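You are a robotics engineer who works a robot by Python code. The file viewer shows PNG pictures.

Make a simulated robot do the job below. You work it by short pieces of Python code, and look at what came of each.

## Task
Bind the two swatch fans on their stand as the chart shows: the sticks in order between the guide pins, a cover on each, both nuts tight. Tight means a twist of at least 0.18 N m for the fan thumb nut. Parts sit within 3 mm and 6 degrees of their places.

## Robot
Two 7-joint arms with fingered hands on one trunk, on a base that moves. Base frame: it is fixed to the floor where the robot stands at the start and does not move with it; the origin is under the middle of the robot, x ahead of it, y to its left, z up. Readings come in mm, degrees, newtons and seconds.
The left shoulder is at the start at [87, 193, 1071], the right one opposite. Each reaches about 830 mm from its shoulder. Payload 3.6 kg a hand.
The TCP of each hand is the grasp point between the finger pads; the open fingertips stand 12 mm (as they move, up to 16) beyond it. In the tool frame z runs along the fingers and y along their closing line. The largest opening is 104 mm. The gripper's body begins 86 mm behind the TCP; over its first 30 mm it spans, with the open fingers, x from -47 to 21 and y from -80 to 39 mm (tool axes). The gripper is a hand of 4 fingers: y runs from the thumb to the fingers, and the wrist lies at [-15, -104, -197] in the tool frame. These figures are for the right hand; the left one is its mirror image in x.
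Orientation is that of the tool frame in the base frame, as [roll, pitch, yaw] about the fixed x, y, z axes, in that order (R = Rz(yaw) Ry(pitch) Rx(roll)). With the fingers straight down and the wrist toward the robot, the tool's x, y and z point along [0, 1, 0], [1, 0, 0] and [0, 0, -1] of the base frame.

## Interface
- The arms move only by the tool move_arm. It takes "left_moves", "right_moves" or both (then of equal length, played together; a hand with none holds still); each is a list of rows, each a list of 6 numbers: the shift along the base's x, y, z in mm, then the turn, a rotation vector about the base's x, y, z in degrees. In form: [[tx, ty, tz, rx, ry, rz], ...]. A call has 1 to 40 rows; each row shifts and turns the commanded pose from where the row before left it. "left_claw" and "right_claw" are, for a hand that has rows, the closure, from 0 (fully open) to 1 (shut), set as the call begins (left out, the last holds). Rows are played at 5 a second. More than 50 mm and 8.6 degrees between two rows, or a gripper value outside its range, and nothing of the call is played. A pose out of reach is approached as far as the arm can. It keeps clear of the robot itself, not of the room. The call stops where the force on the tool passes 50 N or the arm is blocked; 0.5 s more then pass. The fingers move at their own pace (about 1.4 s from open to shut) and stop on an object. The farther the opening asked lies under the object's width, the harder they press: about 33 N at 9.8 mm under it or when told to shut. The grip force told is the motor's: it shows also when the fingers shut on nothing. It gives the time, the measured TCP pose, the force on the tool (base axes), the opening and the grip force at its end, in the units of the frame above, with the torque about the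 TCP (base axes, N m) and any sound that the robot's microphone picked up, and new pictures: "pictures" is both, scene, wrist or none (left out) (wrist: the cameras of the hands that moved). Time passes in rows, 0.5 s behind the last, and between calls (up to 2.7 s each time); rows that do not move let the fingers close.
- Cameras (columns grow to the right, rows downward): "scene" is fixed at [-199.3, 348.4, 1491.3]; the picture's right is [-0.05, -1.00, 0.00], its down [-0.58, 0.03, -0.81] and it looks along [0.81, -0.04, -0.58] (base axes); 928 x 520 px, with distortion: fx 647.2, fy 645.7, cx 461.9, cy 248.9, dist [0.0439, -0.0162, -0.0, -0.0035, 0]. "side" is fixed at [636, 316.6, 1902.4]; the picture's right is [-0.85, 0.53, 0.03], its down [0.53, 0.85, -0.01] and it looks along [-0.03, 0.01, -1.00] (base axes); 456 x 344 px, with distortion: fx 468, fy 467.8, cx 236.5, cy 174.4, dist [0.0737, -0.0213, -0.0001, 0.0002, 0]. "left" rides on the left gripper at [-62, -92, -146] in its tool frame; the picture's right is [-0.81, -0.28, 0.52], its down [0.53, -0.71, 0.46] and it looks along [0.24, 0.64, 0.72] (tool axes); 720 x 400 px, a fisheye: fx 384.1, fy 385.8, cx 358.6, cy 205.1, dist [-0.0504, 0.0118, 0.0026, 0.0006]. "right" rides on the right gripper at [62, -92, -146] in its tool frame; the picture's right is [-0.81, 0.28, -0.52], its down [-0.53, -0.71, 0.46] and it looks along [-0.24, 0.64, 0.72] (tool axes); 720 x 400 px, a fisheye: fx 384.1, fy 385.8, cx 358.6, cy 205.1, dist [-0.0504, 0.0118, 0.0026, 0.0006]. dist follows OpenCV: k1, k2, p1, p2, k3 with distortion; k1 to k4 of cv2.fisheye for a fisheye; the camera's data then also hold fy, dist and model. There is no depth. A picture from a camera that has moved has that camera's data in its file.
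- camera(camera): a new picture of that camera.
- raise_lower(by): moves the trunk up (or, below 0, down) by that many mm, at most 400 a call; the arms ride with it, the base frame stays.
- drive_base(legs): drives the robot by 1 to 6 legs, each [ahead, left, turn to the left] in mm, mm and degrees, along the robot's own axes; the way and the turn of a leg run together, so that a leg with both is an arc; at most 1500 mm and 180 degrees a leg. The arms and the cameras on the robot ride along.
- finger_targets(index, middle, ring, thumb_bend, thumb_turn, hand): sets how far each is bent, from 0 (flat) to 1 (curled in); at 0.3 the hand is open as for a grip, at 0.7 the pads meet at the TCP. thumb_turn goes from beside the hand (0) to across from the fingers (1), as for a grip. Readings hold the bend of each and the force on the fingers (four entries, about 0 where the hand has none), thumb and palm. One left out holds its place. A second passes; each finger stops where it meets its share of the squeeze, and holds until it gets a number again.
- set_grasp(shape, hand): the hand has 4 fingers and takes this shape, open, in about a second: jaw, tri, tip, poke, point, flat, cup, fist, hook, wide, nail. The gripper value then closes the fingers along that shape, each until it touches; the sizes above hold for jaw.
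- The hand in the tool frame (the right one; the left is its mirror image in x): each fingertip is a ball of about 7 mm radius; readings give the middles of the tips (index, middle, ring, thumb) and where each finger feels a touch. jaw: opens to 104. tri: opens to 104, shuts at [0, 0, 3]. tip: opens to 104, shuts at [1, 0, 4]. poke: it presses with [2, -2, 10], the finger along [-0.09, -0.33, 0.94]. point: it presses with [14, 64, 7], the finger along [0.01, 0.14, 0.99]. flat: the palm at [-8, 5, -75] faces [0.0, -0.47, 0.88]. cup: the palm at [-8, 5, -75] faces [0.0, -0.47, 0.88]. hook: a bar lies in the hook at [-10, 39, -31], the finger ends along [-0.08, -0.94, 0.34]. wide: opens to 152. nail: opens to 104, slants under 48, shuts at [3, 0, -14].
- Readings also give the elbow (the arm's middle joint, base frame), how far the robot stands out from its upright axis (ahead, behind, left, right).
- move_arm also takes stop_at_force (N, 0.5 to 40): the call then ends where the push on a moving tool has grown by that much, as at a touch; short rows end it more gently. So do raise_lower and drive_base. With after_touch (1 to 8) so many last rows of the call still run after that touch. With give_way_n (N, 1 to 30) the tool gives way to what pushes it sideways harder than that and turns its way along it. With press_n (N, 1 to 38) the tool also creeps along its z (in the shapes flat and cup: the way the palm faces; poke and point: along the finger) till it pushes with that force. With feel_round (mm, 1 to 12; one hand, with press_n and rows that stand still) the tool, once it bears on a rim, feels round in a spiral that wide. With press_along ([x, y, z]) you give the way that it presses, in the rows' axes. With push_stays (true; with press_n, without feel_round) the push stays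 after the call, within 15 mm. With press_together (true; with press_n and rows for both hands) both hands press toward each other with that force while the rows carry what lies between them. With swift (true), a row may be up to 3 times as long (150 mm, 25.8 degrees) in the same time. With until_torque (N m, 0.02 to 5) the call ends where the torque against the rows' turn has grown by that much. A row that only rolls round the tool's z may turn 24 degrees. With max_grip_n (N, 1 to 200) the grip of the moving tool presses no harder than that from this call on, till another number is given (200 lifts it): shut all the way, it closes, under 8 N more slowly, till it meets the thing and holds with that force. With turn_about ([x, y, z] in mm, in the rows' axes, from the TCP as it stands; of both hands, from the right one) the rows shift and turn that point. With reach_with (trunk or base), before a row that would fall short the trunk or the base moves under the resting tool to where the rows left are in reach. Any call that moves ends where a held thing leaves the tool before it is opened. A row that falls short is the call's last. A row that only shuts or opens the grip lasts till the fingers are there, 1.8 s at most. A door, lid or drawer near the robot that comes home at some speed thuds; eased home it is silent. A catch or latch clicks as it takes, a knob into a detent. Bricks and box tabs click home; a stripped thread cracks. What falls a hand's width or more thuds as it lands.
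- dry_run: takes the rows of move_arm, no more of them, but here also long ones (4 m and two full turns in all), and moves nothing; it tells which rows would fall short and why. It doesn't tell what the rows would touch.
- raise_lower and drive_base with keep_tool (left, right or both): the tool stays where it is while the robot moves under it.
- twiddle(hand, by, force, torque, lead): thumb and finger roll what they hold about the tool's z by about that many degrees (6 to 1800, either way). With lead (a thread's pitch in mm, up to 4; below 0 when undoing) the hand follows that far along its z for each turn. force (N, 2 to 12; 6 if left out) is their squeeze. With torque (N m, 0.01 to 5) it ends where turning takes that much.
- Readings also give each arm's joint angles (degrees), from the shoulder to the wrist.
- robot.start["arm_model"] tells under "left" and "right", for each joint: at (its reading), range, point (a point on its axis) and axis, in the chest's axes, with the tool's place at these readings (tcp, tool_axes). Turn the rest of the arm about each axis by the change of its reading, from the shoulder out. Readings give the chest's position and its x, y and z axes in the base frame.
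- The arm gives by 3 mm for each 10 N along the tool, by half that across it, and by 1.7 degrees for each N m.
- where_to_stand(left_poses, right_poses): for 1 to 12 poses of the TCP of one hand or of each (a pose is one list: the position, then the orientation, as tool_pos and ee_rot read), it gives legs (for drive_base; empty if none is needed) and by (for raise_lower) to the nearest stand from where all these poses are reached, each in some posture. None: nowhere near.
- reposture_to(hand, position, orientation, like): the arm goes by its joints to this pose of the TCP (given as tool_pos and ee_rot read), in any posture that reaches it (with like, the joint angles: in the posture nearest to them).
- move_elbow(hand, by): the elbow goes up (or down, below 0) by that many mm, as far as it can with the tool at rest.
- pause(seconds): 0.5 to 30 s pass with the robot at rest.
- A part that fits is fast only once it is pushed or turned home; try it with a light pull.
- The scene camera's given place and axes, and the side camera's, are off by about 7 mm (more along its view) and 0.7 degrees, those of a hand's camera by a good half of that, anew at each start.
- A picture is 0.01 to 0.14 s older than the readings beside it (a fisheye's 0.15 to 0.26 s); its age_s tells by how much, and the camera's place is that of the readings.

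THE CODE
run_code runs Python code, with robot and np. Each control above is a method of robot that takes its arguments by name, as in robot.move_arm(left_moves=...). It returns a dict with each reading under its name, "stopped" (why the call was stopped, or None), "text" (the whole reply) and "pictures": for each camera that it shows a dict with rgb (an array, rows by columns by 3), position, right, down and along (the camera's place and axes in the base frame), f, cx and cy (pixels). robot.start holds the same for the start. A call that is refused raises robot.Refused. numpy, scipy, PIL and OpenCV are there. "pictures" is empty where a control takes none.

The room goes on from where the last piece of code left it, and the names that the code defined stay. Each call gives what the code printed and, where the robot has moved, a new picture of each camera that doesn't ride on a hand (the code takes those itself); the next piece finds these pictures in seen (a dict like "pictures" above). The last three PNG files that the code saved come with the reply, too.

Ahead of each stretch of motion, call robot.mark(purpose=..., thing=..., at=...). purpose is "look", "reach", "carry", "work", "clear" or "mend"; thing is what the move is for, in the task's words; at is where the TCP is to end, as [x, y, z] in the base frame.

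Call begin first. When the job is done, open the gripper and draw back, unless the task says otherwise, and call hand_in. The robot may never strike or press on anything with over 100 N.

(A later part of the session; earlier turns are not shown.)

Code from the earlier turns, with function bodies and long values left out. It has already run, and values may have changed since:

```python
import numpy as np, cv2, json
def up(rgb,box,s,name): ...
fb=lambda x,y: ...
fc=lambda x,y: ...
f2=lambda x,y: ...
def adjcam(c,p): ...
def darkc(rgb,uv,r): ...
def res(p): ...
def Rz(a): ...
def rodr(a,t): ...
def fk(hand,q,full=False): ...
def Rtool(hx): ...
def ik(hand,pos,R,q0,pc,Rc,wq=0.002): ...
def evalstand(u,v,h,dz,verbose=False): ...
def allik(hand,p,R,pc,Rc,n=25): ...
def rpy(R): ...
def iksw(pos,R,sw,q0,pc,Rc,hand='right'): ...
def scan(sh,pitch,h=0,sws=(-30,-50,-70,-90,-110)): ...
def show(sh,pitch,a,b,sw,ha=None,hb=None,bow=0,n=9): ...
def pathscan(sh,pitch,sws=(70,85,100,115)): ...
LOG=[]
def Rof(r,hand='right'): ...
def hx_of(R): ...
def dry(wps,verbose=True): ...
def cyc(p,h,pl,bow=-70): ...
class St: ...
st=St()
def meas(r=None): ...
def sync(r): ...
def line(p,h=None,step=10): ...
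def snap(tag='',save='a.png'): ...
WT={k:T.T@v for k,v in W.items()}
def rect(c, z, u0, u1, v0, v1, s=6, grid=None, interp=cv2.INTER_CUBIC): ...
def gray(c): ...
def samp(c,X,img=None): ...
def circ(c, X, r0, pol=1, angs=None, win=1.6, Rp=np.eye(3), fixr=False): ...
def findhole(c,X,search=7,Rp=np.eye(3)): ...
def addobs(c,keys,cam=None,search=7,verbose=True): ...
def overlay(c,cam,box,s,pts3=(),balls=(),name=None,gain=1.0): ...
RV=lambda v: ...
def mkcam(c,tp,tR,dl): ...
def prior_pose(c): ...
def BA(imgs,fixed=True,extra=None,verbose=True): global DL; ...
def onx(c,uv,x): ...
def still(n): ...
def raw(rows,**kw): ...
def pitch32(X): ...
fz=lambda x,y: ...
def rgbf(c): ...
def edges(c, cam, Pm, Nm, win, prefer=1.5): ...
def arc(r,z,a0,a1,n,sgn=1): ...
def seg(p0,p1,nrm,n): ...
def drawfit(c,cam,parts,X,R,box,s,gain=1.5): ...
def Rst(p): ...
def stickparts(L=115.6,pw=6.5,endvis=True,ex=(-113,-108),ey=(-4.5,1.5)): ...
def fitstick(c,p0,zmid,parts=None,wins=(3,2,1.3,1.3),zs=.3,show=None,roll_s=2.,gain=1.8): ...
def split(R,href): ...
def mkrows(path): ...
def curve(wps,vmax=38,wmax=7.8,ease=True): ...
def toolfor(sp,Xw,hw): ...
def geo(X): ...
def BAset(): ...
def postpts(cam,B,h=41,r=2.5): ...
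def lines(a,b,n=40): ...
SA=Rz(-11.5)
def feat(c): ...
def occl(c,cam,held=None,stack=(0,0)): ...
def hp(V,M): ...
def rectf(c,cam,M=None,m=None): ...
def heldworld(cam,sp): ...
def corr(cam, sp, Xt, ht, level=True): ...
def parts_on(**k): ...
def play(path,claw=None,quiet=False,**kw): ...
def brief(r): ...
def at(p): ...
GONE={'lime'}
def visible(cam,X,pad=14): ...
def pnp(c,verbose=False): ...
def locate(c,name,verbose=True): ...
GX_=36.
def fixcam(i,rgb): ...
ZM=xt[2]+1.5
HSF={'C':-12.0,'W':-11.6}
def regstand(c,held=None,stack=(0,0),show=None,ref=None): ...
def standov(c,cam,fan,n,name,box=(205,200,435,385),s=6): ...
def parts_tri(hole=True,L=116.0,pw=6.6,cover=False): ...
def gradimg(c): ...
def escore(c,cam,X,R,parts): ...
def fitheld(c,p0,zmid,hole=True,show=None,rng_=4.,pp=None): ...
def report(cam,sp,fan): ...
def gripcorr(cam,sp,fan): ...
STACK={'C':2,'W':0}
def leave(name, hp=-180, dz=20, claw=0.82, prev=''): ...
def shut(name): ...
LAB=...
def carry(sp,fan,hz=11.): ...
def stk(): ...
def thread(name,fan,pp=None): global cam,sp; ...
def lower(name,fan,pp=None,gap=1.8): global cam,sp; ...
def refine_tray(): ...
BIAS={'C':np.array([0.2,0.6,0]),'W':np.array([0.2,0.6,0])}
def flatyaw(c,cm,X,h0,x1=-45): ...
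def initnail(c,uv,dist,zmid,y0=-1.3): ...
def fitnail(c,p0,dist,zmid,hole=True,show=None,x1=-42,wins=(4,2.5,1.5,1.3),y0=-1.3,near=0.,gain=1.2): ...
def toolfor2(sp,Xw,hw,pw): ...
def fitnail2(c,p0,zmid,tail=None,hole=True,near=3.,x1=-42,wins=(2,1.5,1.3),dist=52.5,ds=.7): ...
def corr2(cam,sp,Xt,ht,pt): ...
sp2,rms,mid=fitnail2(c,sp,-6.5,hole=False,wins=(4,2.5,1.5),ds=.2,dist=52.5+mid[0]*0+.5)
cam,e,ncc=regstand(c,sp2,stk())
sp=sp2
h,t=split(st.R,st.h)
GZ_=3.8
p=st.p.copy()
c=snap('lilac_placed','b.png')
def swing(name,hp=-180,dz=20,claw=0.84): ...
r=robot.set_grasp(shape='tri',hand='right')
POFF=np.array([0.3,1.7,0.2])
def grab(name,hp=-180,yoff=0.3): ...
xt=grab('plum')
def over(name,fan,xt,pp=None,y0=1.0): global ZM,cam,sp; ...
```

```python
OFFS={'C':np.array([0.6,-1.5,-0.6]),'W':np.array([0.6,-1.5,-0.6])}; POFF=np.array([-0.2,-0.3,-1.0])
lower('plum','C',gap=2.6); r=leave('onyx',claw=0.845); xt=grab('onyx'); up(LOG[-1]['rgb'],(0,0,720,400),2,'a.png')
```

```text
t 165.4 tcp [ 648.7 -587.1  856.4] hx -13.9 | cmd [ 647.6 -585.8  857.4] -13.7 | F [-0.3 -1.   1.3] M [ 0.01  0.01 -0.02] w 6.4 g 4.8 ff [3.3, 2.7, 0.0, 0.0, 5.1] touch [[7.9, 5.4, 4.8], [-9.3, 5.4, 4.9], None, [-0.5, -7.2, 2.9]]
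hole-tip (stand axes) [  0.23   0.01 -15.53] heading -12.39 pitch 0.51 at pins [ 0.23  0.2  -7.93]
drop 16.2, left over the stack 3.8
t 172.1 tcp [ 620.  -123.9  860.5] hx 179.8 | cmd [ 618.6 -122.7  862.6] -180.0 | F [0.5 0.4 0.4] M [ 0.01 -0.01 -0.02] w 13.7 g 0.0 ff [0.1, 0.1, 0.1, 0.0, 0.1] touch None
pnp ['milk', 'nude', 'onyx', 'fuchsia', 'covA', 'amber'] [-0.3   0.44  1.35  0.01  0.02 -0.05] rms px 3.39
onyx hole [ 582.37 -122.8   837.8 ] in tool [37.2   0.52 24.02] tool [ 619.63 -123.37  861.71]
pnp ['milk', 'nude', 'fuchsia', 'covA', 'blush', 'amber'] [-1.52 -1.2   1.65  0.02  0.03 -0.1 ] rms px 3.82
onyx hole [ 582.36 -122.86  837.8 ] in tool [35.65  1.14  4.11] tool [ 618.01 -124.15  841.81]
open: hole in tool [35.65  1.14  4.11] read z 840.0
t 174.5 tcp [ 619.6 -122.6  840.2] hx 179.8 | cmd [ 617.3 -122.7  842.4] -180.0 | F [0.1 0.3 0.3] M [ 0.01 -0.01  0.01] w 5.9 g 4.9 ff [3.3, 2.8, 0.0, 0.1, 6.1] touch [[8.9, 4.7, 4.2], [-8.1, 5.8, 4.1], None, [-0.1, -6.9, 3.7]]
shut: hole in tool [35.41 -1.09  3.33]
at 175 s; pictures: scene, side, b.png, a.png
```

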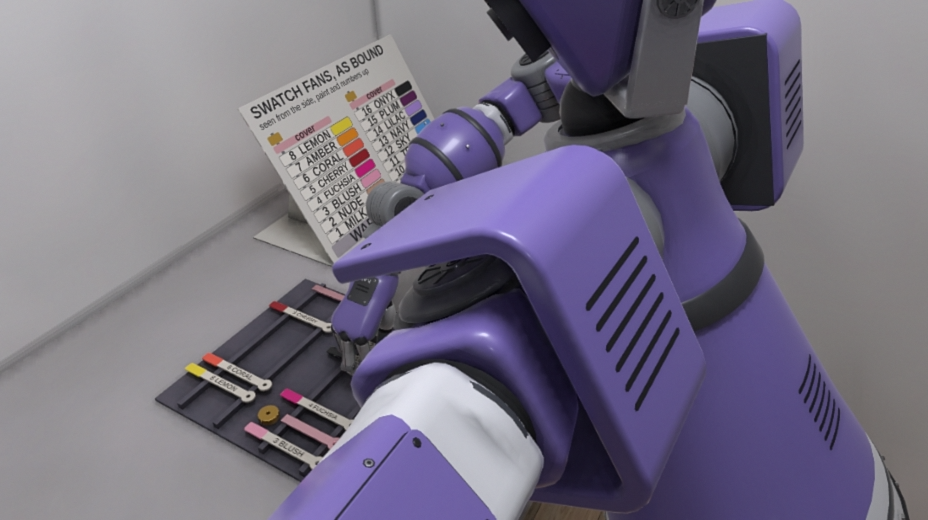

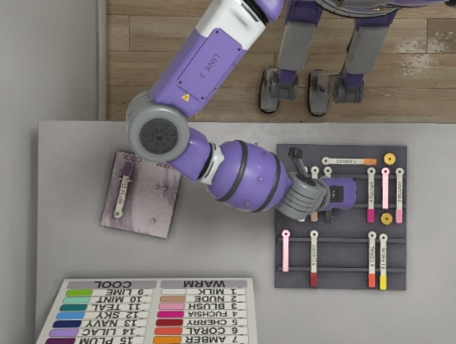

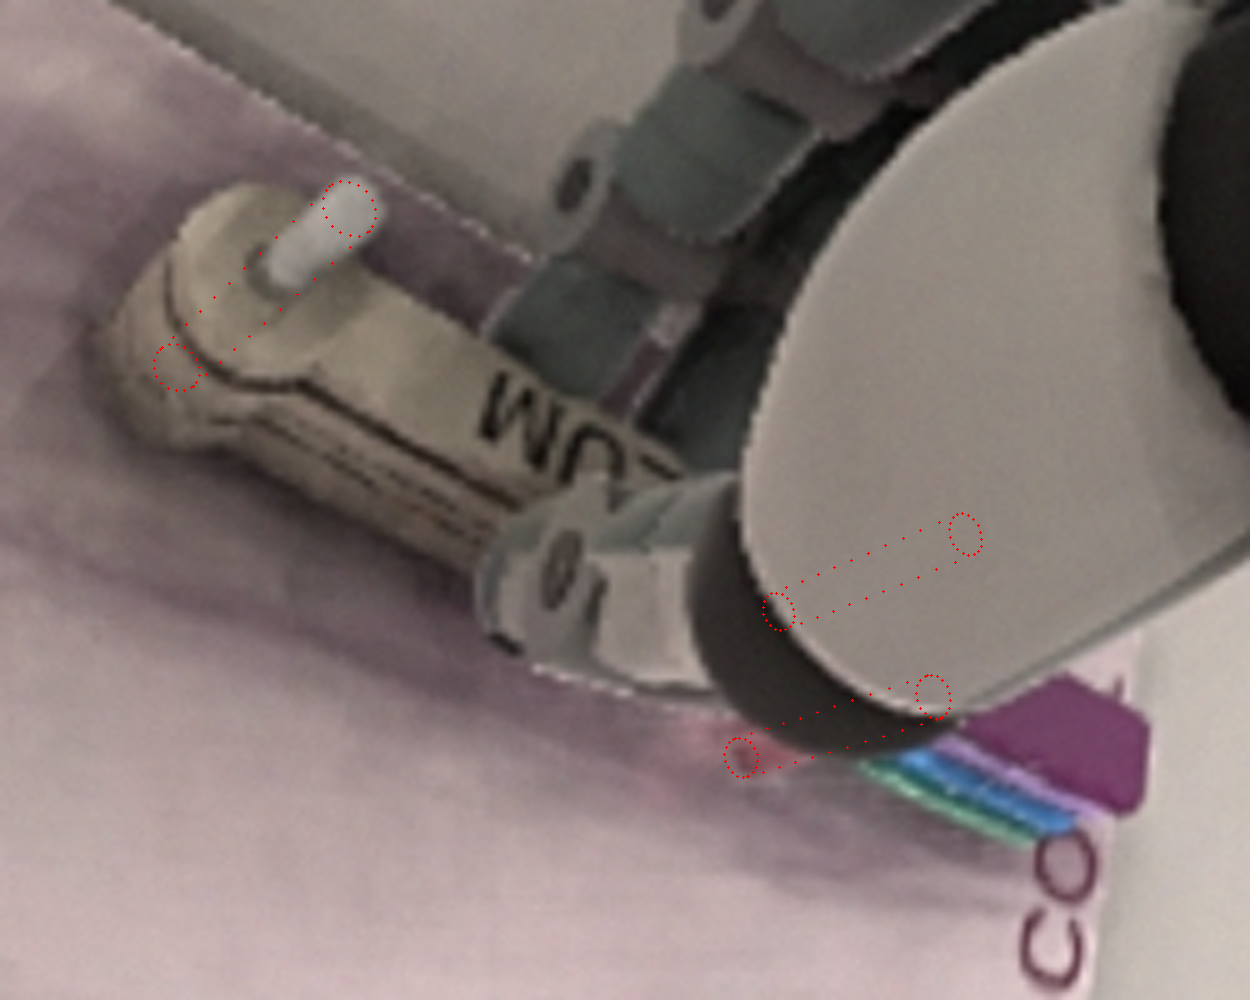

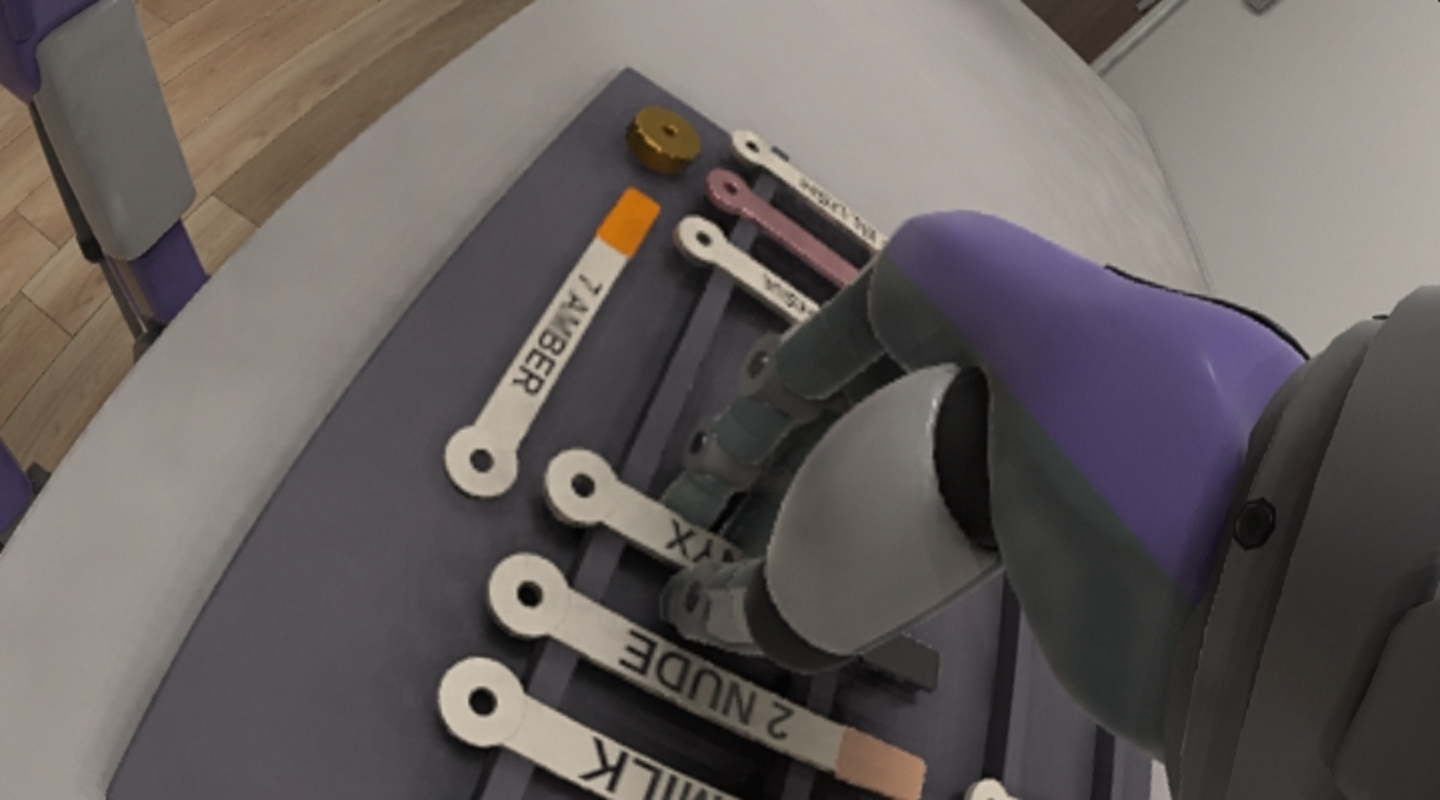

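```python
import inspect
over('onyx','C',xt,y0=-1.5); thread('onyx','C')
```

```text
on rails [35.47 -1.45  2.72  1.   -2.53 -0.66] 0.34
t 179.8 tcp [ 650.1 -586.3  884.6] hx -14.4 | cmd [ 649.6 -586.5  884.9] -14.3 | F [-0.4  0.2  0.4] M [-0.03  0.04  0.02] w 6.6 g 5.5 ff [3.2, 2.7, 0.0, 0.0, 5.7] touch [[9.1, 5.5, 3.7], [-7.9, 6.4, 4.0], None, [1.2, -5.2, 3.2]]
held [36.08  0.7   3.82 -0.52 -0.19  1.56] 0.33
reg [ 0.11 -2.86 -0.71 -0.66] 0.75
hole-tip (stand axes) [ 0.88 -3.32  8.03] heading -14.87 pitch -1.75 at pins [ 1.03  0.16 18.62]
step [ -0.44   2.38 -10.63] 2.67
t 181.0 tcp [ 649.  -585.8  872.9] hx -11.9 | cmd [ 649.1 -584.2  874.3] -11.7 | F [ 0.4 -1.2 -0.4] M [ 0.02 -0.03  0.03] w 5.9 g 4.6 ff [3.1, 2.4, 0.1, 0.0, 5.6] touch [[9.0, 4.7, 3.4], [-9.3, 5.5, 4.1], None, [0.6, -7.0, 2.8]]
change in hand [-0.89 -2.15 -3.46  5.73 -2.32 -1.46] 0.31
reg [ 0.49 -1.11  1.28 -0.64] 0.73
hole-tip (stand axes) [-0.54  3.09  3.08] heading -10.05 pitch 5.33 at pins [-0.2   0.18  4.3 ]
at 181 s; pictures: scene, side, b.png, a.png
```

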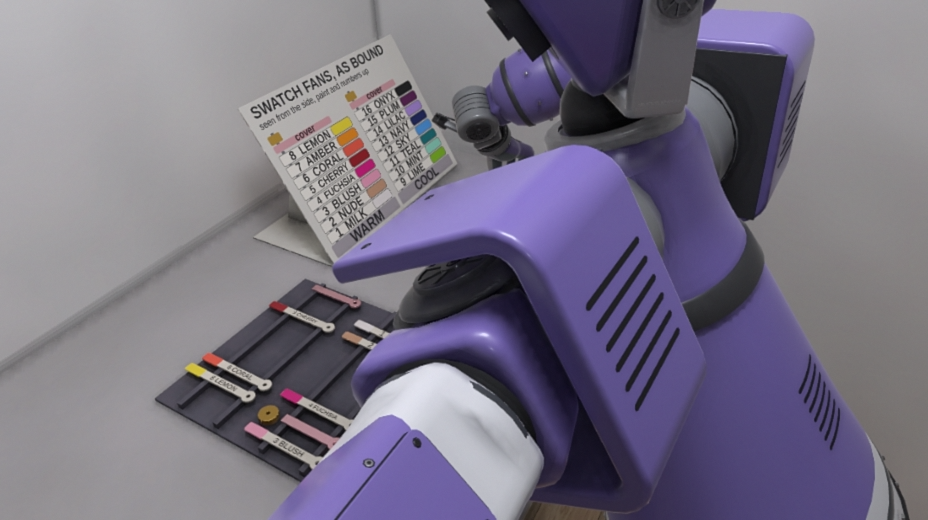

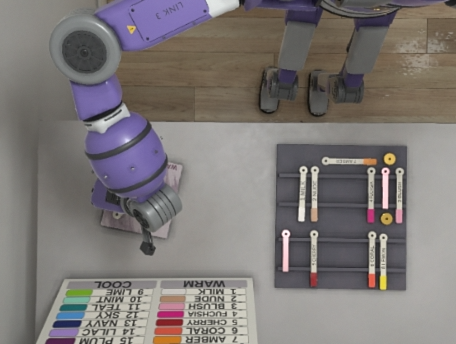

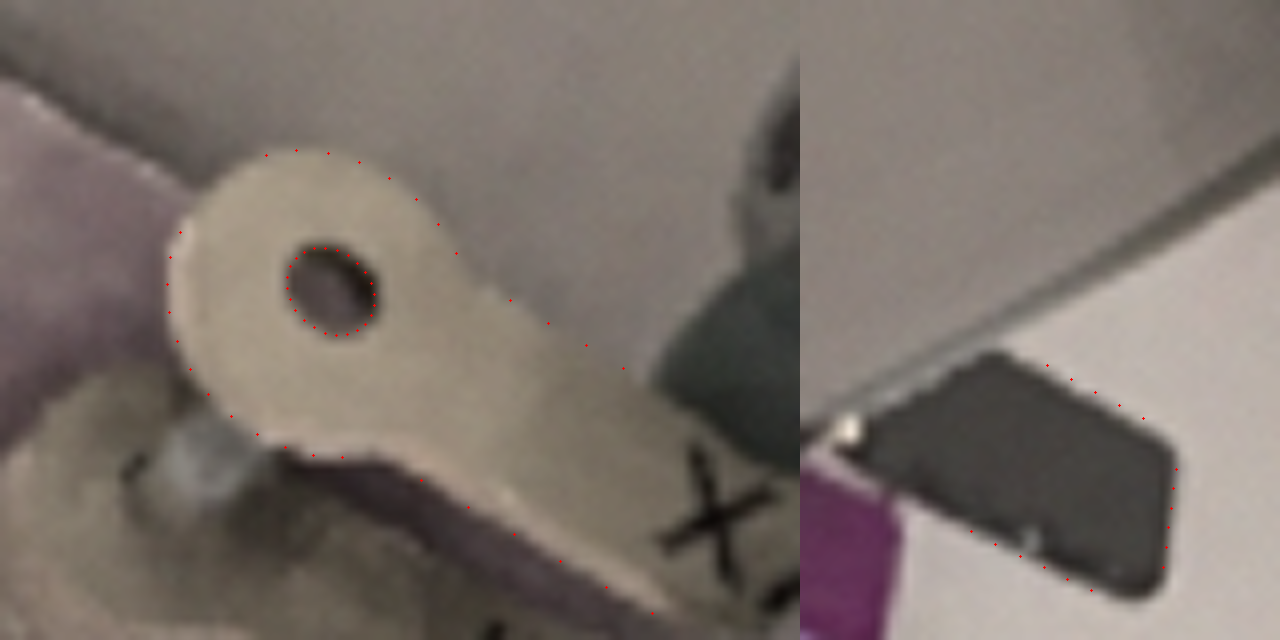

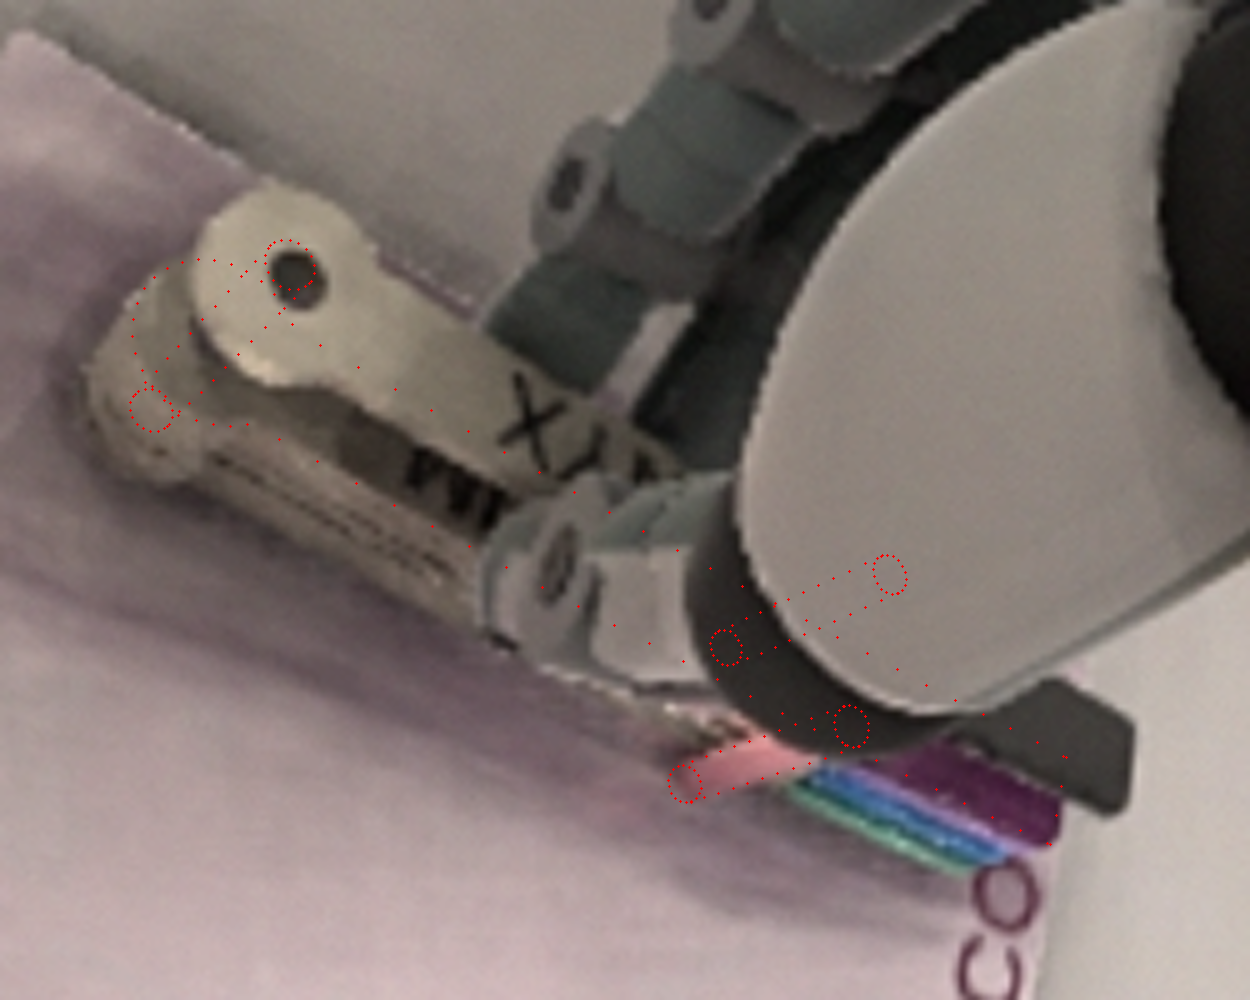

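```python
from PIL import Image
c0=LOG[-2]; c1=LOG[-1]
print(c0.keys())
cam0,e0,n0=regstand(c0,np.array([36.08,0.7,3.82,-0.52,-0.19,1.56]),stk()); print(e0,n0)
standov(c0,cam0,'C',7,'a.png',box=(235,185,485,385),s=5)
c=snap('onyx_in2',None)
sp2,rms=fitheld(c,sp,ZM,False,show='b.png'); print(sp2,rms)
```

```text
dict_keys(['position', 'right', 'down', 'along', 'f', 'cx', 'cy', 'fy', 'dist', 'model', 'age_s', 'rgb', 'tag', 'tp', 'tR', 'cmd', 'tips', 'g', 'rgbf', 'G', 'feat', 'cam'])
[ 0.11 -2.86 -0.71 -0.66] 0.75231217396247
[35.22 -1.46  0.36  5.21 -2.49  0.13] 0.31838461617522656
at 181 s; pictures: a.png, b.png
```

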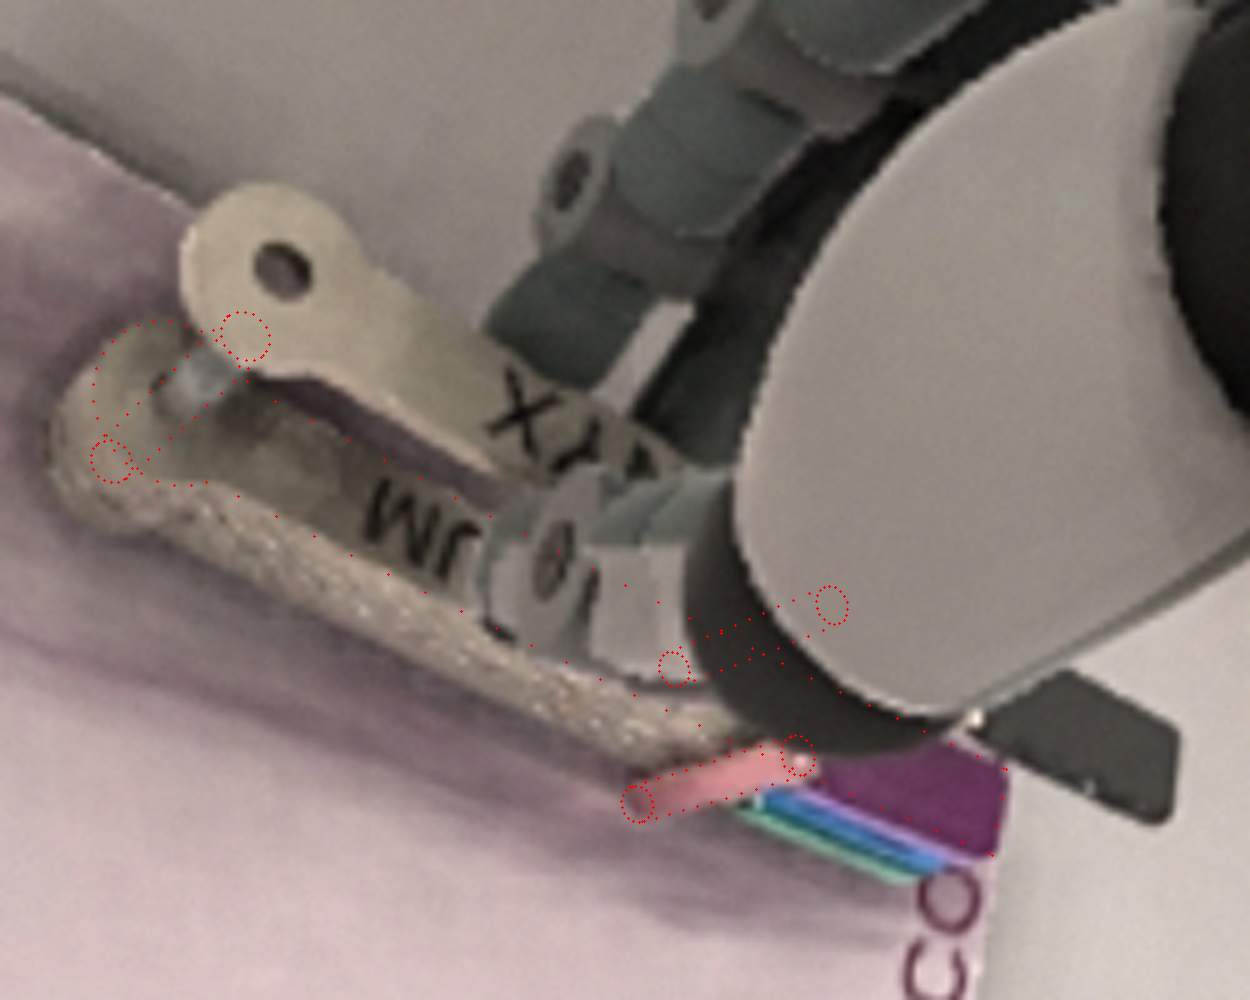

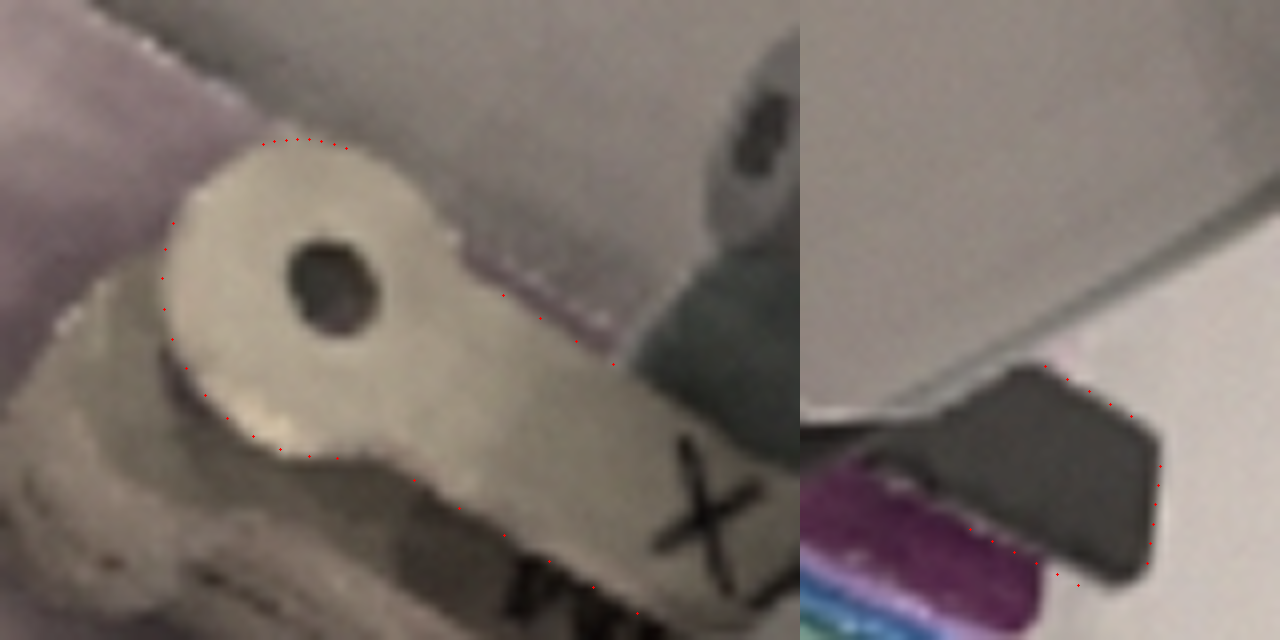

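```python
for cc in LOG[-3:]:
    cm,e,n=regstand(cc,sp,stk()); print(cc['tag'],'cmd',cc['cmd'][0],'read',cc['tp'],'cam',cm['tp'],'cam-cmd',cm['tp']-cc['cmd'][0],'hx',np.degrees(np.arctan2(cm['tR'][1,0],cm['tR'][0,0])).round(2),round(n,2),cc['age_s'])
for cc in LOG:
    if cc['tag'].endswith(('_over','_in','_low')) and 'cam' in cc:
        print(cc['tag'],'cam-cmd',cc['cam']['tp']-cc['cmd'][0])
cam,e,ncc=regstand(LOG[-1],sp2,stk()); report(cam,sp2,'C')
ims=[]
for cc in LOG:
    if cc['tag'].endswith('_in') or cc['tag']=='onyx_over':
        im=Image.fromarray(cc['rgb']).crop((250,205,330,285)).resize((400,400),Image.BICUBIC); ims.append(np.clip(np.array(im)*1.6,0,255).astype(np.uint8)); print(cc['tag'],end=' ')
ims=ims[-8:]
while len(ims)<8: ims.append(np.zeros((400,400,3),np.uint8))
Image.fromarray(np.vstack([np.hstack(ims[:4]),np.hstack(ims[4:])])).save('a.png')
```

```text
onyx_over cmd [ 649.56 -586.53  884.88] read [ 650.12 -586.32  884.6 ] cam [ 650.45 -588.89  883.52] cam-cmd [ 0.89 -2.36 -1.36] hx -15.08 0.75 0.168
onyx_in cmd [ 649.12 -584.15  874.26] read [ 649.   -585.85  872.9 ] cam [ 650.24 -586.13  874.27] cam-cmd [ 1.12 -1.97  0.01] hx -12.57 0.73 0.179
onyx_in2 cmd [ 649.12 -584.15  874.26] read [ 649.   -585.85  872.9 ] cam [ 650.26 -586.08  874.32] cam-cmd [ 1.14 -1.93  0.06] hx -12.59 0.73 0.179
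lime_low cam-cmd [ 0.83  2.17 -0.04]
lime_over cam-cmd [1.07 1.67 0.68]
lime_in cam-cmd [0.41 0.81 1.31]
mint_over cam-cmd [-0.86  1.76  3.76]
mint_in cam-cmd [-0.13  1.01  1.38]
mint_low cam-cmd [-0.31  1.26  0.8 ]
teal_over cam-cmd [0.48 0.66 1.29]
teal_in cam-cmd [0.75 1.14 0.65]
teal_low cam-cmd [-0.06  1.65  0.97]
sky_over cam-cmd [0.55 1.4  0.65]
sky_in cam-cmd [0.42 1.38 0.79]
sky_low cam-cmd [0.37 1.75 2.03]
navy_over cam-cmd [1.04 1.71 0.74]
navy_in cam-cmd [0.31 1.59 1.77]
navy_low cam-cmd [ 0.12 -0.04  1.04]
lilac_over cam-cmd [ 3.61 -0.14  0.21]
lilac2_over cam-cmd [ 0.87 -1.45 -0.19]
plum_over cam-cmd [ 1.42 -1.72 -0.79]
plum_in cam-cmd [ 1.23 -1.29 -0.18]
plum_low cam-cmd [ 1.29 -1.87  1.05]
onyx_over cam-cmd [ 0.89 -2.36 -1.36]
onyx_in cam-cmd [ 1.12 -1.97  0.01]
hole-tip (stand axes) [-0.49  3.13  3.13] heading -10.08 pitch 5.33 at pins [-0.15  0.28  4.35]
lime_in mint_in teal_in sky_in navy_in plum_in onyx_over onyx_in
at 181 s; pictures: a.png
```

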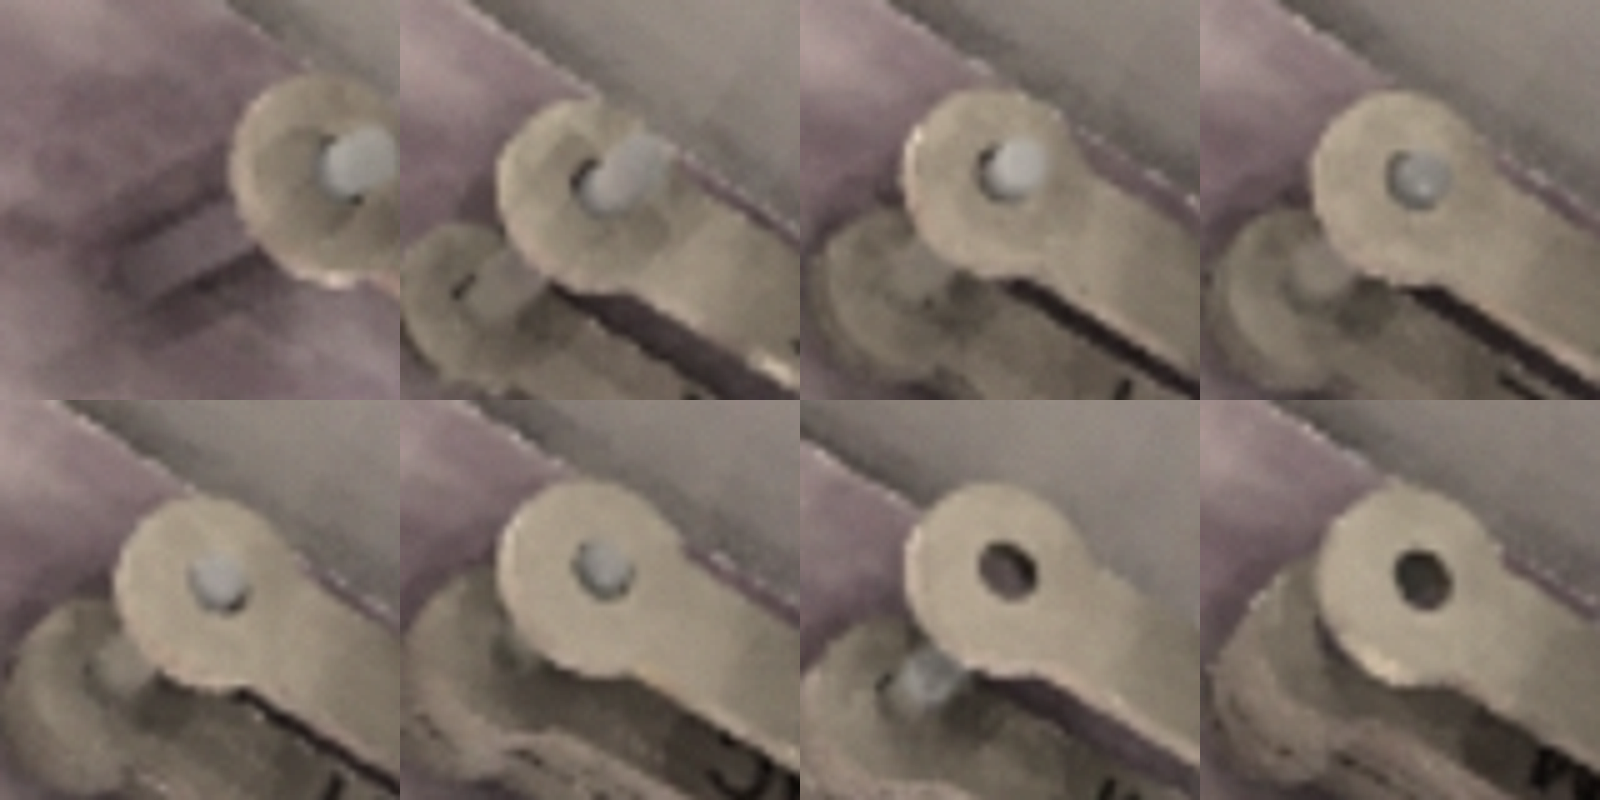

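```python
sp=sp2.copy()
robot.mark(purpose='mend',thing='stick '+LAB['onyx'],at=at(WT['postCb']-SA[:,0]*36+[0,0,29]))
p,h,t=corr(cam,sp,WT['postCt']+SA@np.array([0.1,0.3,0])+[0,0,4.0],HSF['C']); print(p-st.p,h-st.h,t)
h0,t0=split(st.R,st.h)
play([(st.p+[0,0,1.5]+(p-st.p)*.4,h0+(h-h0)*.4,t0+(t-t0)*.4),(p+[0,0,.6],h,t),(p,h,t)])
c=snap('onyx_re',None); sp0=sp; sp,rms=fitheld(c,sp,ZM,True,show='b.png'); print('held',sp,sp-sp0,round(rms,2))
cam,e,ncc=regstand(c,sp,stk()); print('reg',e,round(ncc,2)); report(cam,sp,'C')
standov(c,cam,'C',7,'a.png',box=(235,185,485,385),s=5)
```

```text
[ 0.44 -1.66  4.14] -2.1154671076300353 [-0.16 -4.97  0.  ]
t 182.0 tcp [ 650.7 -586.7  877.5] hx -14.1 | cmd [ 649.6 -585.8  878.4] -13.8 | F [0.1 0.6 0.7] M [ 0.06 -0.01  0.03] w 6.3 g 4.9 ff [3.1, 2.5, 0.1, 0.0, 5.7] touch [[9.8, 5.2, 4.6], [-8.9, 5.9, 3.7], None, [1.4, -6.5, 2.7]]
held [35.1  -0.9   0.91  4.24 -1.79  0.12] [-0.12  0.55  0.55 -0.97  0.7  -0.01] 0.31
reg [ 0.35 -1.05  0.11 -0.5 ] 0.76
hole-tip (stand axes) [0.41 0.52 2.93] heading -12.83 pitch -0.90 at pins [ 0.42  1.3  12.4 ]
at 182 s; pictures: scene, side, b.png, a.png
```

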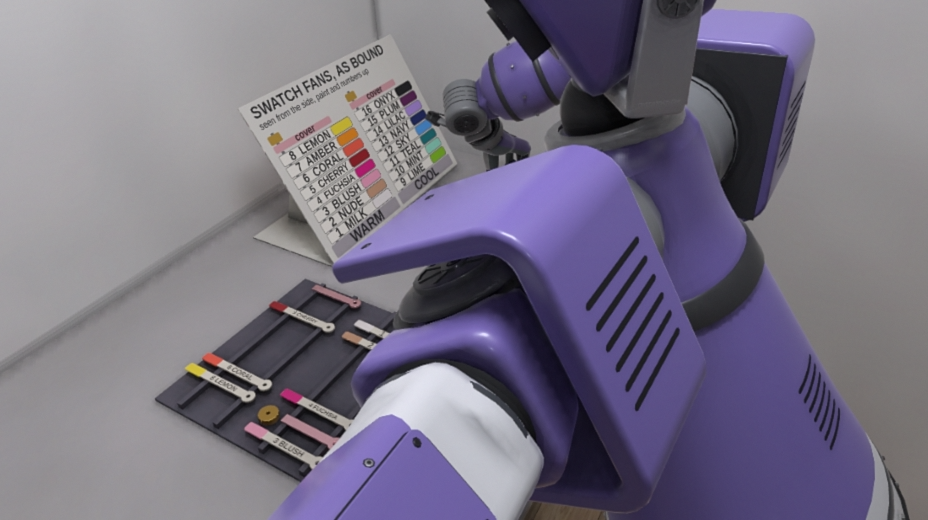

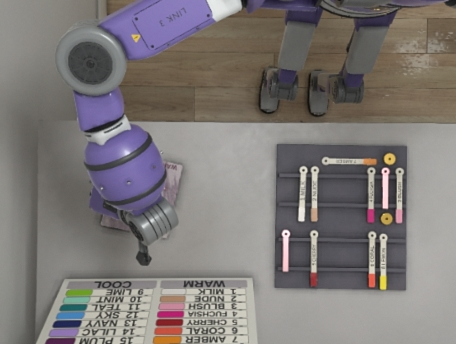

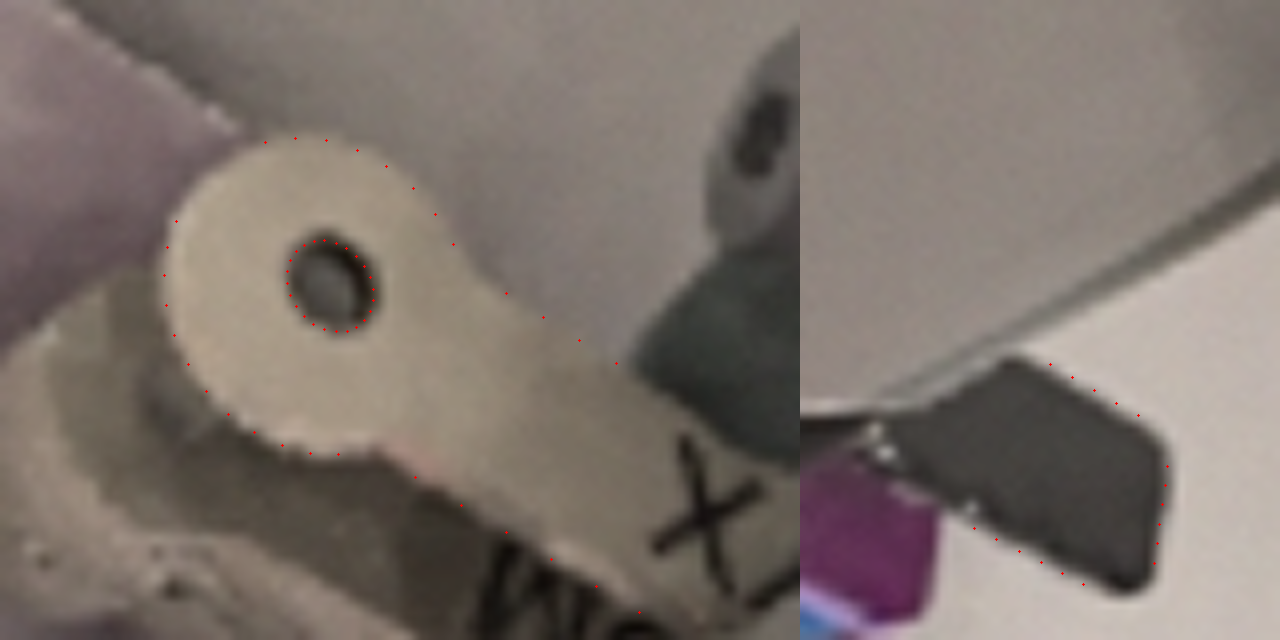

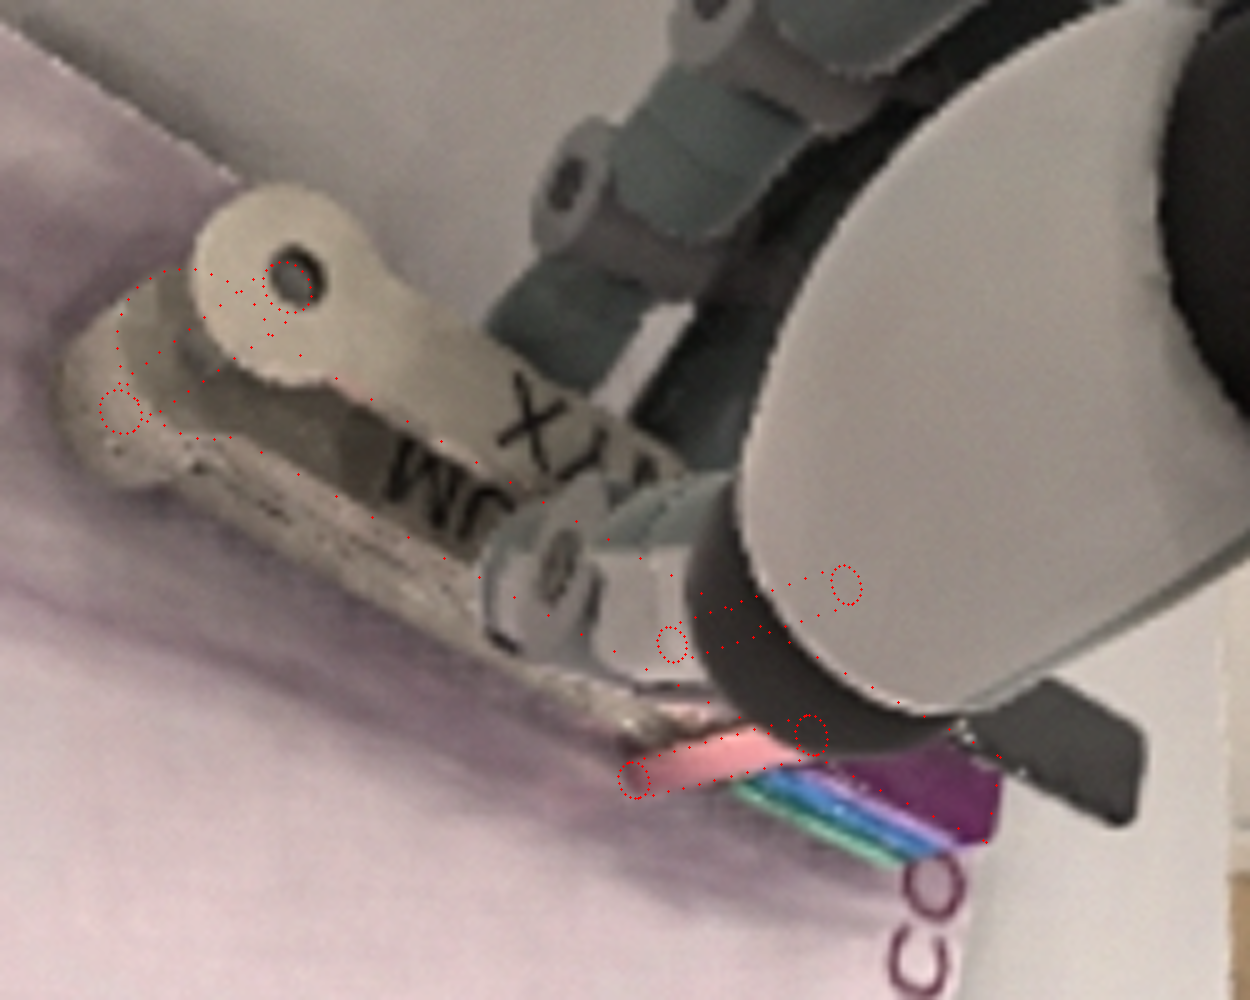

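```python
robot.mark(purpose='carry',thing='stick '+LAB['onyx'],at=at(WT['postCb']-SA[:,0]*36+[0,0,29]))
p,h,t=corr(cam,sp,WT['postCt']+SA@np.array([0.2,0.3,0])+[0,0,-1.8],HSF['C'],level=False); print(p-st.p,h-st.h,t)
play([(p+[0,0,d],h,t) for d in (3.5,1.7,0)])
c=snap('onyx_in',None); sp0=sp; sp,rms=fitheld(c,sp,ZM,False); print('held',sp,sp-sp0,round(rms,2))
cam,e,ncc=regstand(c,sp,stk()); print('reg',e,round(ncc,2)); report(cam,sp,'C')
standov(c,cam,'C',7,'a.png',box=(235,185,485,385),s=5)
```

```text
[-0.33 -0.55 -4.73] 0.6344760711392006 [-0.16 -4.97  0.  ]
t 182.9 tcp [ 651.1 -588.2  872.4] hx -13.5 | cmd [ 649.2 -586.4  873.7] -13.1 | F [0.3 0.5 0.5] M [0.03 0.01 0.01] w 6.7 g 4.7 ff [3.2, 2.4, 0.0, 0.1, 5.8] touch [[9.3, 6.0, 3.6], [-8.7, 5.9, 4.5], None, [1.1, -6.2, 2.1]]
held [35.65 -0.29  2.36  1.78 -1.92  4.99] [ 0.55  0.61  1.45 -2.47 -0.13  4.87] 0.31
reg [-0.44 -0.91  0.43 -0.49] 0.76
hole-tip (stand axes) [ 0.33 -1.12 -3.61] heading -12.26 pitch -3.20 at pins [ 0.44 -1.1   8.9 ]
at 183 s; pictures: scene, side, a.png
```

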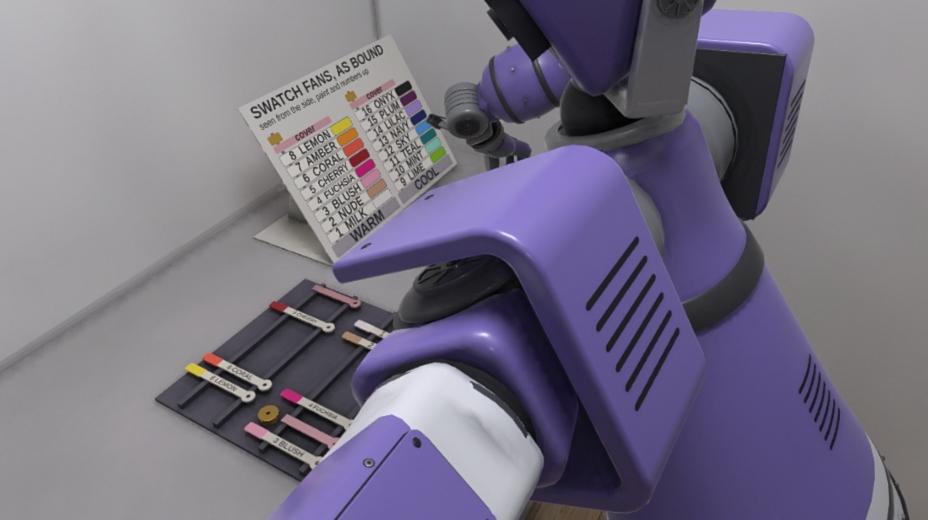

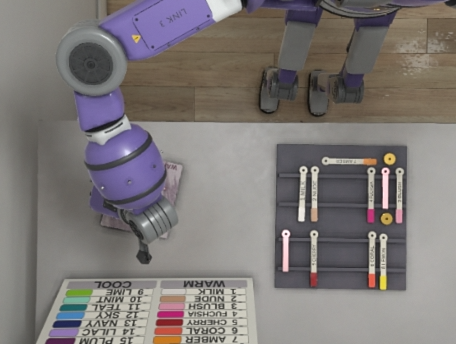

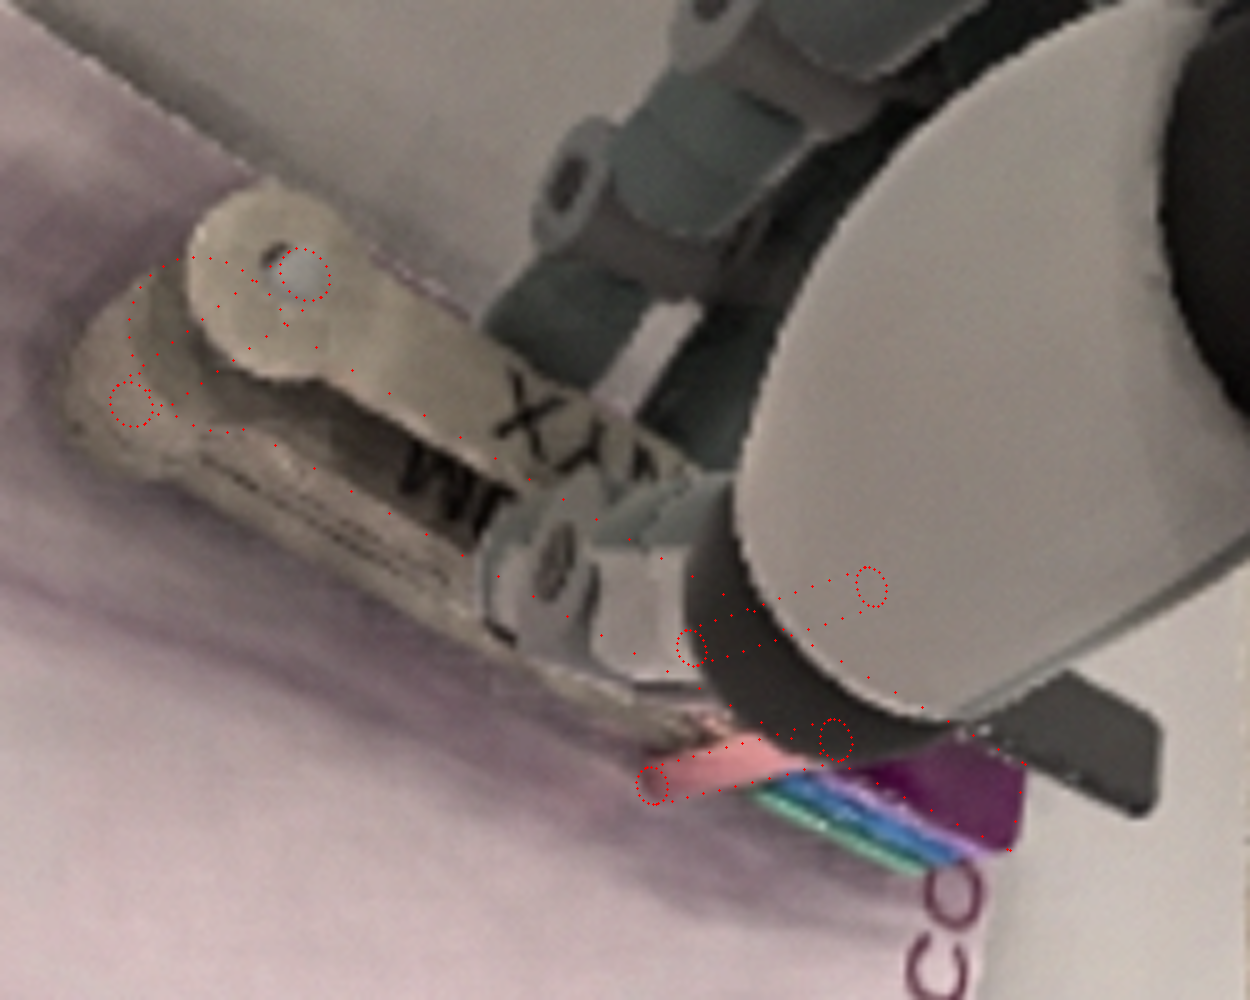

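```python
def lower(name,fan,pp=None,gap=2.6,lev=0.7):
    global sp,cam
    X,hw,pw=heldworld(cam,sp); Rw=cam['tR']@Rst(sp); gm=(WT['g'+fan+'1t']+WT['g'+fan+'2t'])/2
    ey=(SA.T@(X-76*Rw[:,0]-gm)-BIAS[fan])[1]; ex=(SA.T@(X-WT['post'+fan+'t'])-BIAS[fan])[0]
    d=SA@np.array([-ex*.6,-ey*sp[0]/76,0]); assert abs(ey)<4
    zb=(cam['tp']+cam['tR']@[0,0,ZM+1.5])[2]; drop=min(zb-(830.2+3*STACK[fan]+gap),cam['tp'][2]-845.3)
    h,t0=split(st.R,st.h); t=t0; p=st.p+d
    if abs(pw)>2:
        ax=np.array([-np.sin(np.radians(hw)),np.cos(np.radians(hw)),0]); h,t=split(RV(ax*pw*lev)@st.R,st.h)
    zs=[1.5]+list(np.linspace(0,drop,int(np.ceil(drop/4.9))+1)[1:]); fs=np.minimum(1,np.arange(1,len(zs)+1)/3)
    r=play([(p-[0,0,z],h,t0+(t-t0)*f) for z,f in zip(zs,fs)],stop_at_force=3)
    c=snap(name+'_low',None); sp,rms=fitheld(c,sp,ZM,False,pp=pp); STACK[fan]+=1
    cam,e,ncc=regstand(c,sp,stk()); report(cam,sp,fan); X,hw,pw=heldworld(cam,sp)
    zb=(cam['tp']+cam['tR']@[0,0,ZM+1.5])[2]; left=zb-(830.2+3*(STACK[fan]-1)); print('drop %.1f, left over the stack %.1f'%(drop,left))
    standov(c,cam,fan,0,'b.png',box=(235,185,485,385),s=5)
    Rw=cam['tR']@Rst(sp); ey=(SA.T@(X-76*Rw[:,0]-gm)-BIAS[fan])[1]
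    assert left<(8.5 if STACK[fan]==1 else 5.5) and abs(pw)<4.5 and abs(ey)<2.5,'not down'
BIAS['C']=np.array([0.2,0.3,0]); BIAS['W']=np.array([0.2,0.3,0])
lower('onyx','C',gap=2.4)
```

```text
t 184.0 tcp [ 649.3 -586.7  861.6] hx -13.4 | cmd [ 649.3 -585.7  861. ] -13.1 | F [-0.4 -0.3  3. ] M [0.   0.01 0.02] w 6.8 g 5.0 ff [2.8, 2.9, 0.0, 0.0, 6.0] touch [[8.8, 6.0, 1.7], [-10.0, 6.0, 4.4], None, [0.4, -6.0, 3.0]]
hole-tip (stand axes) [ -0.22  -1.   -10.35] heading -13.61 pitch 2.82 at pins [-0.1   0.8  -5.81]
drop 12.7, left over the stack 4.6
at 184 s; pictures: scene, side, b.png
```

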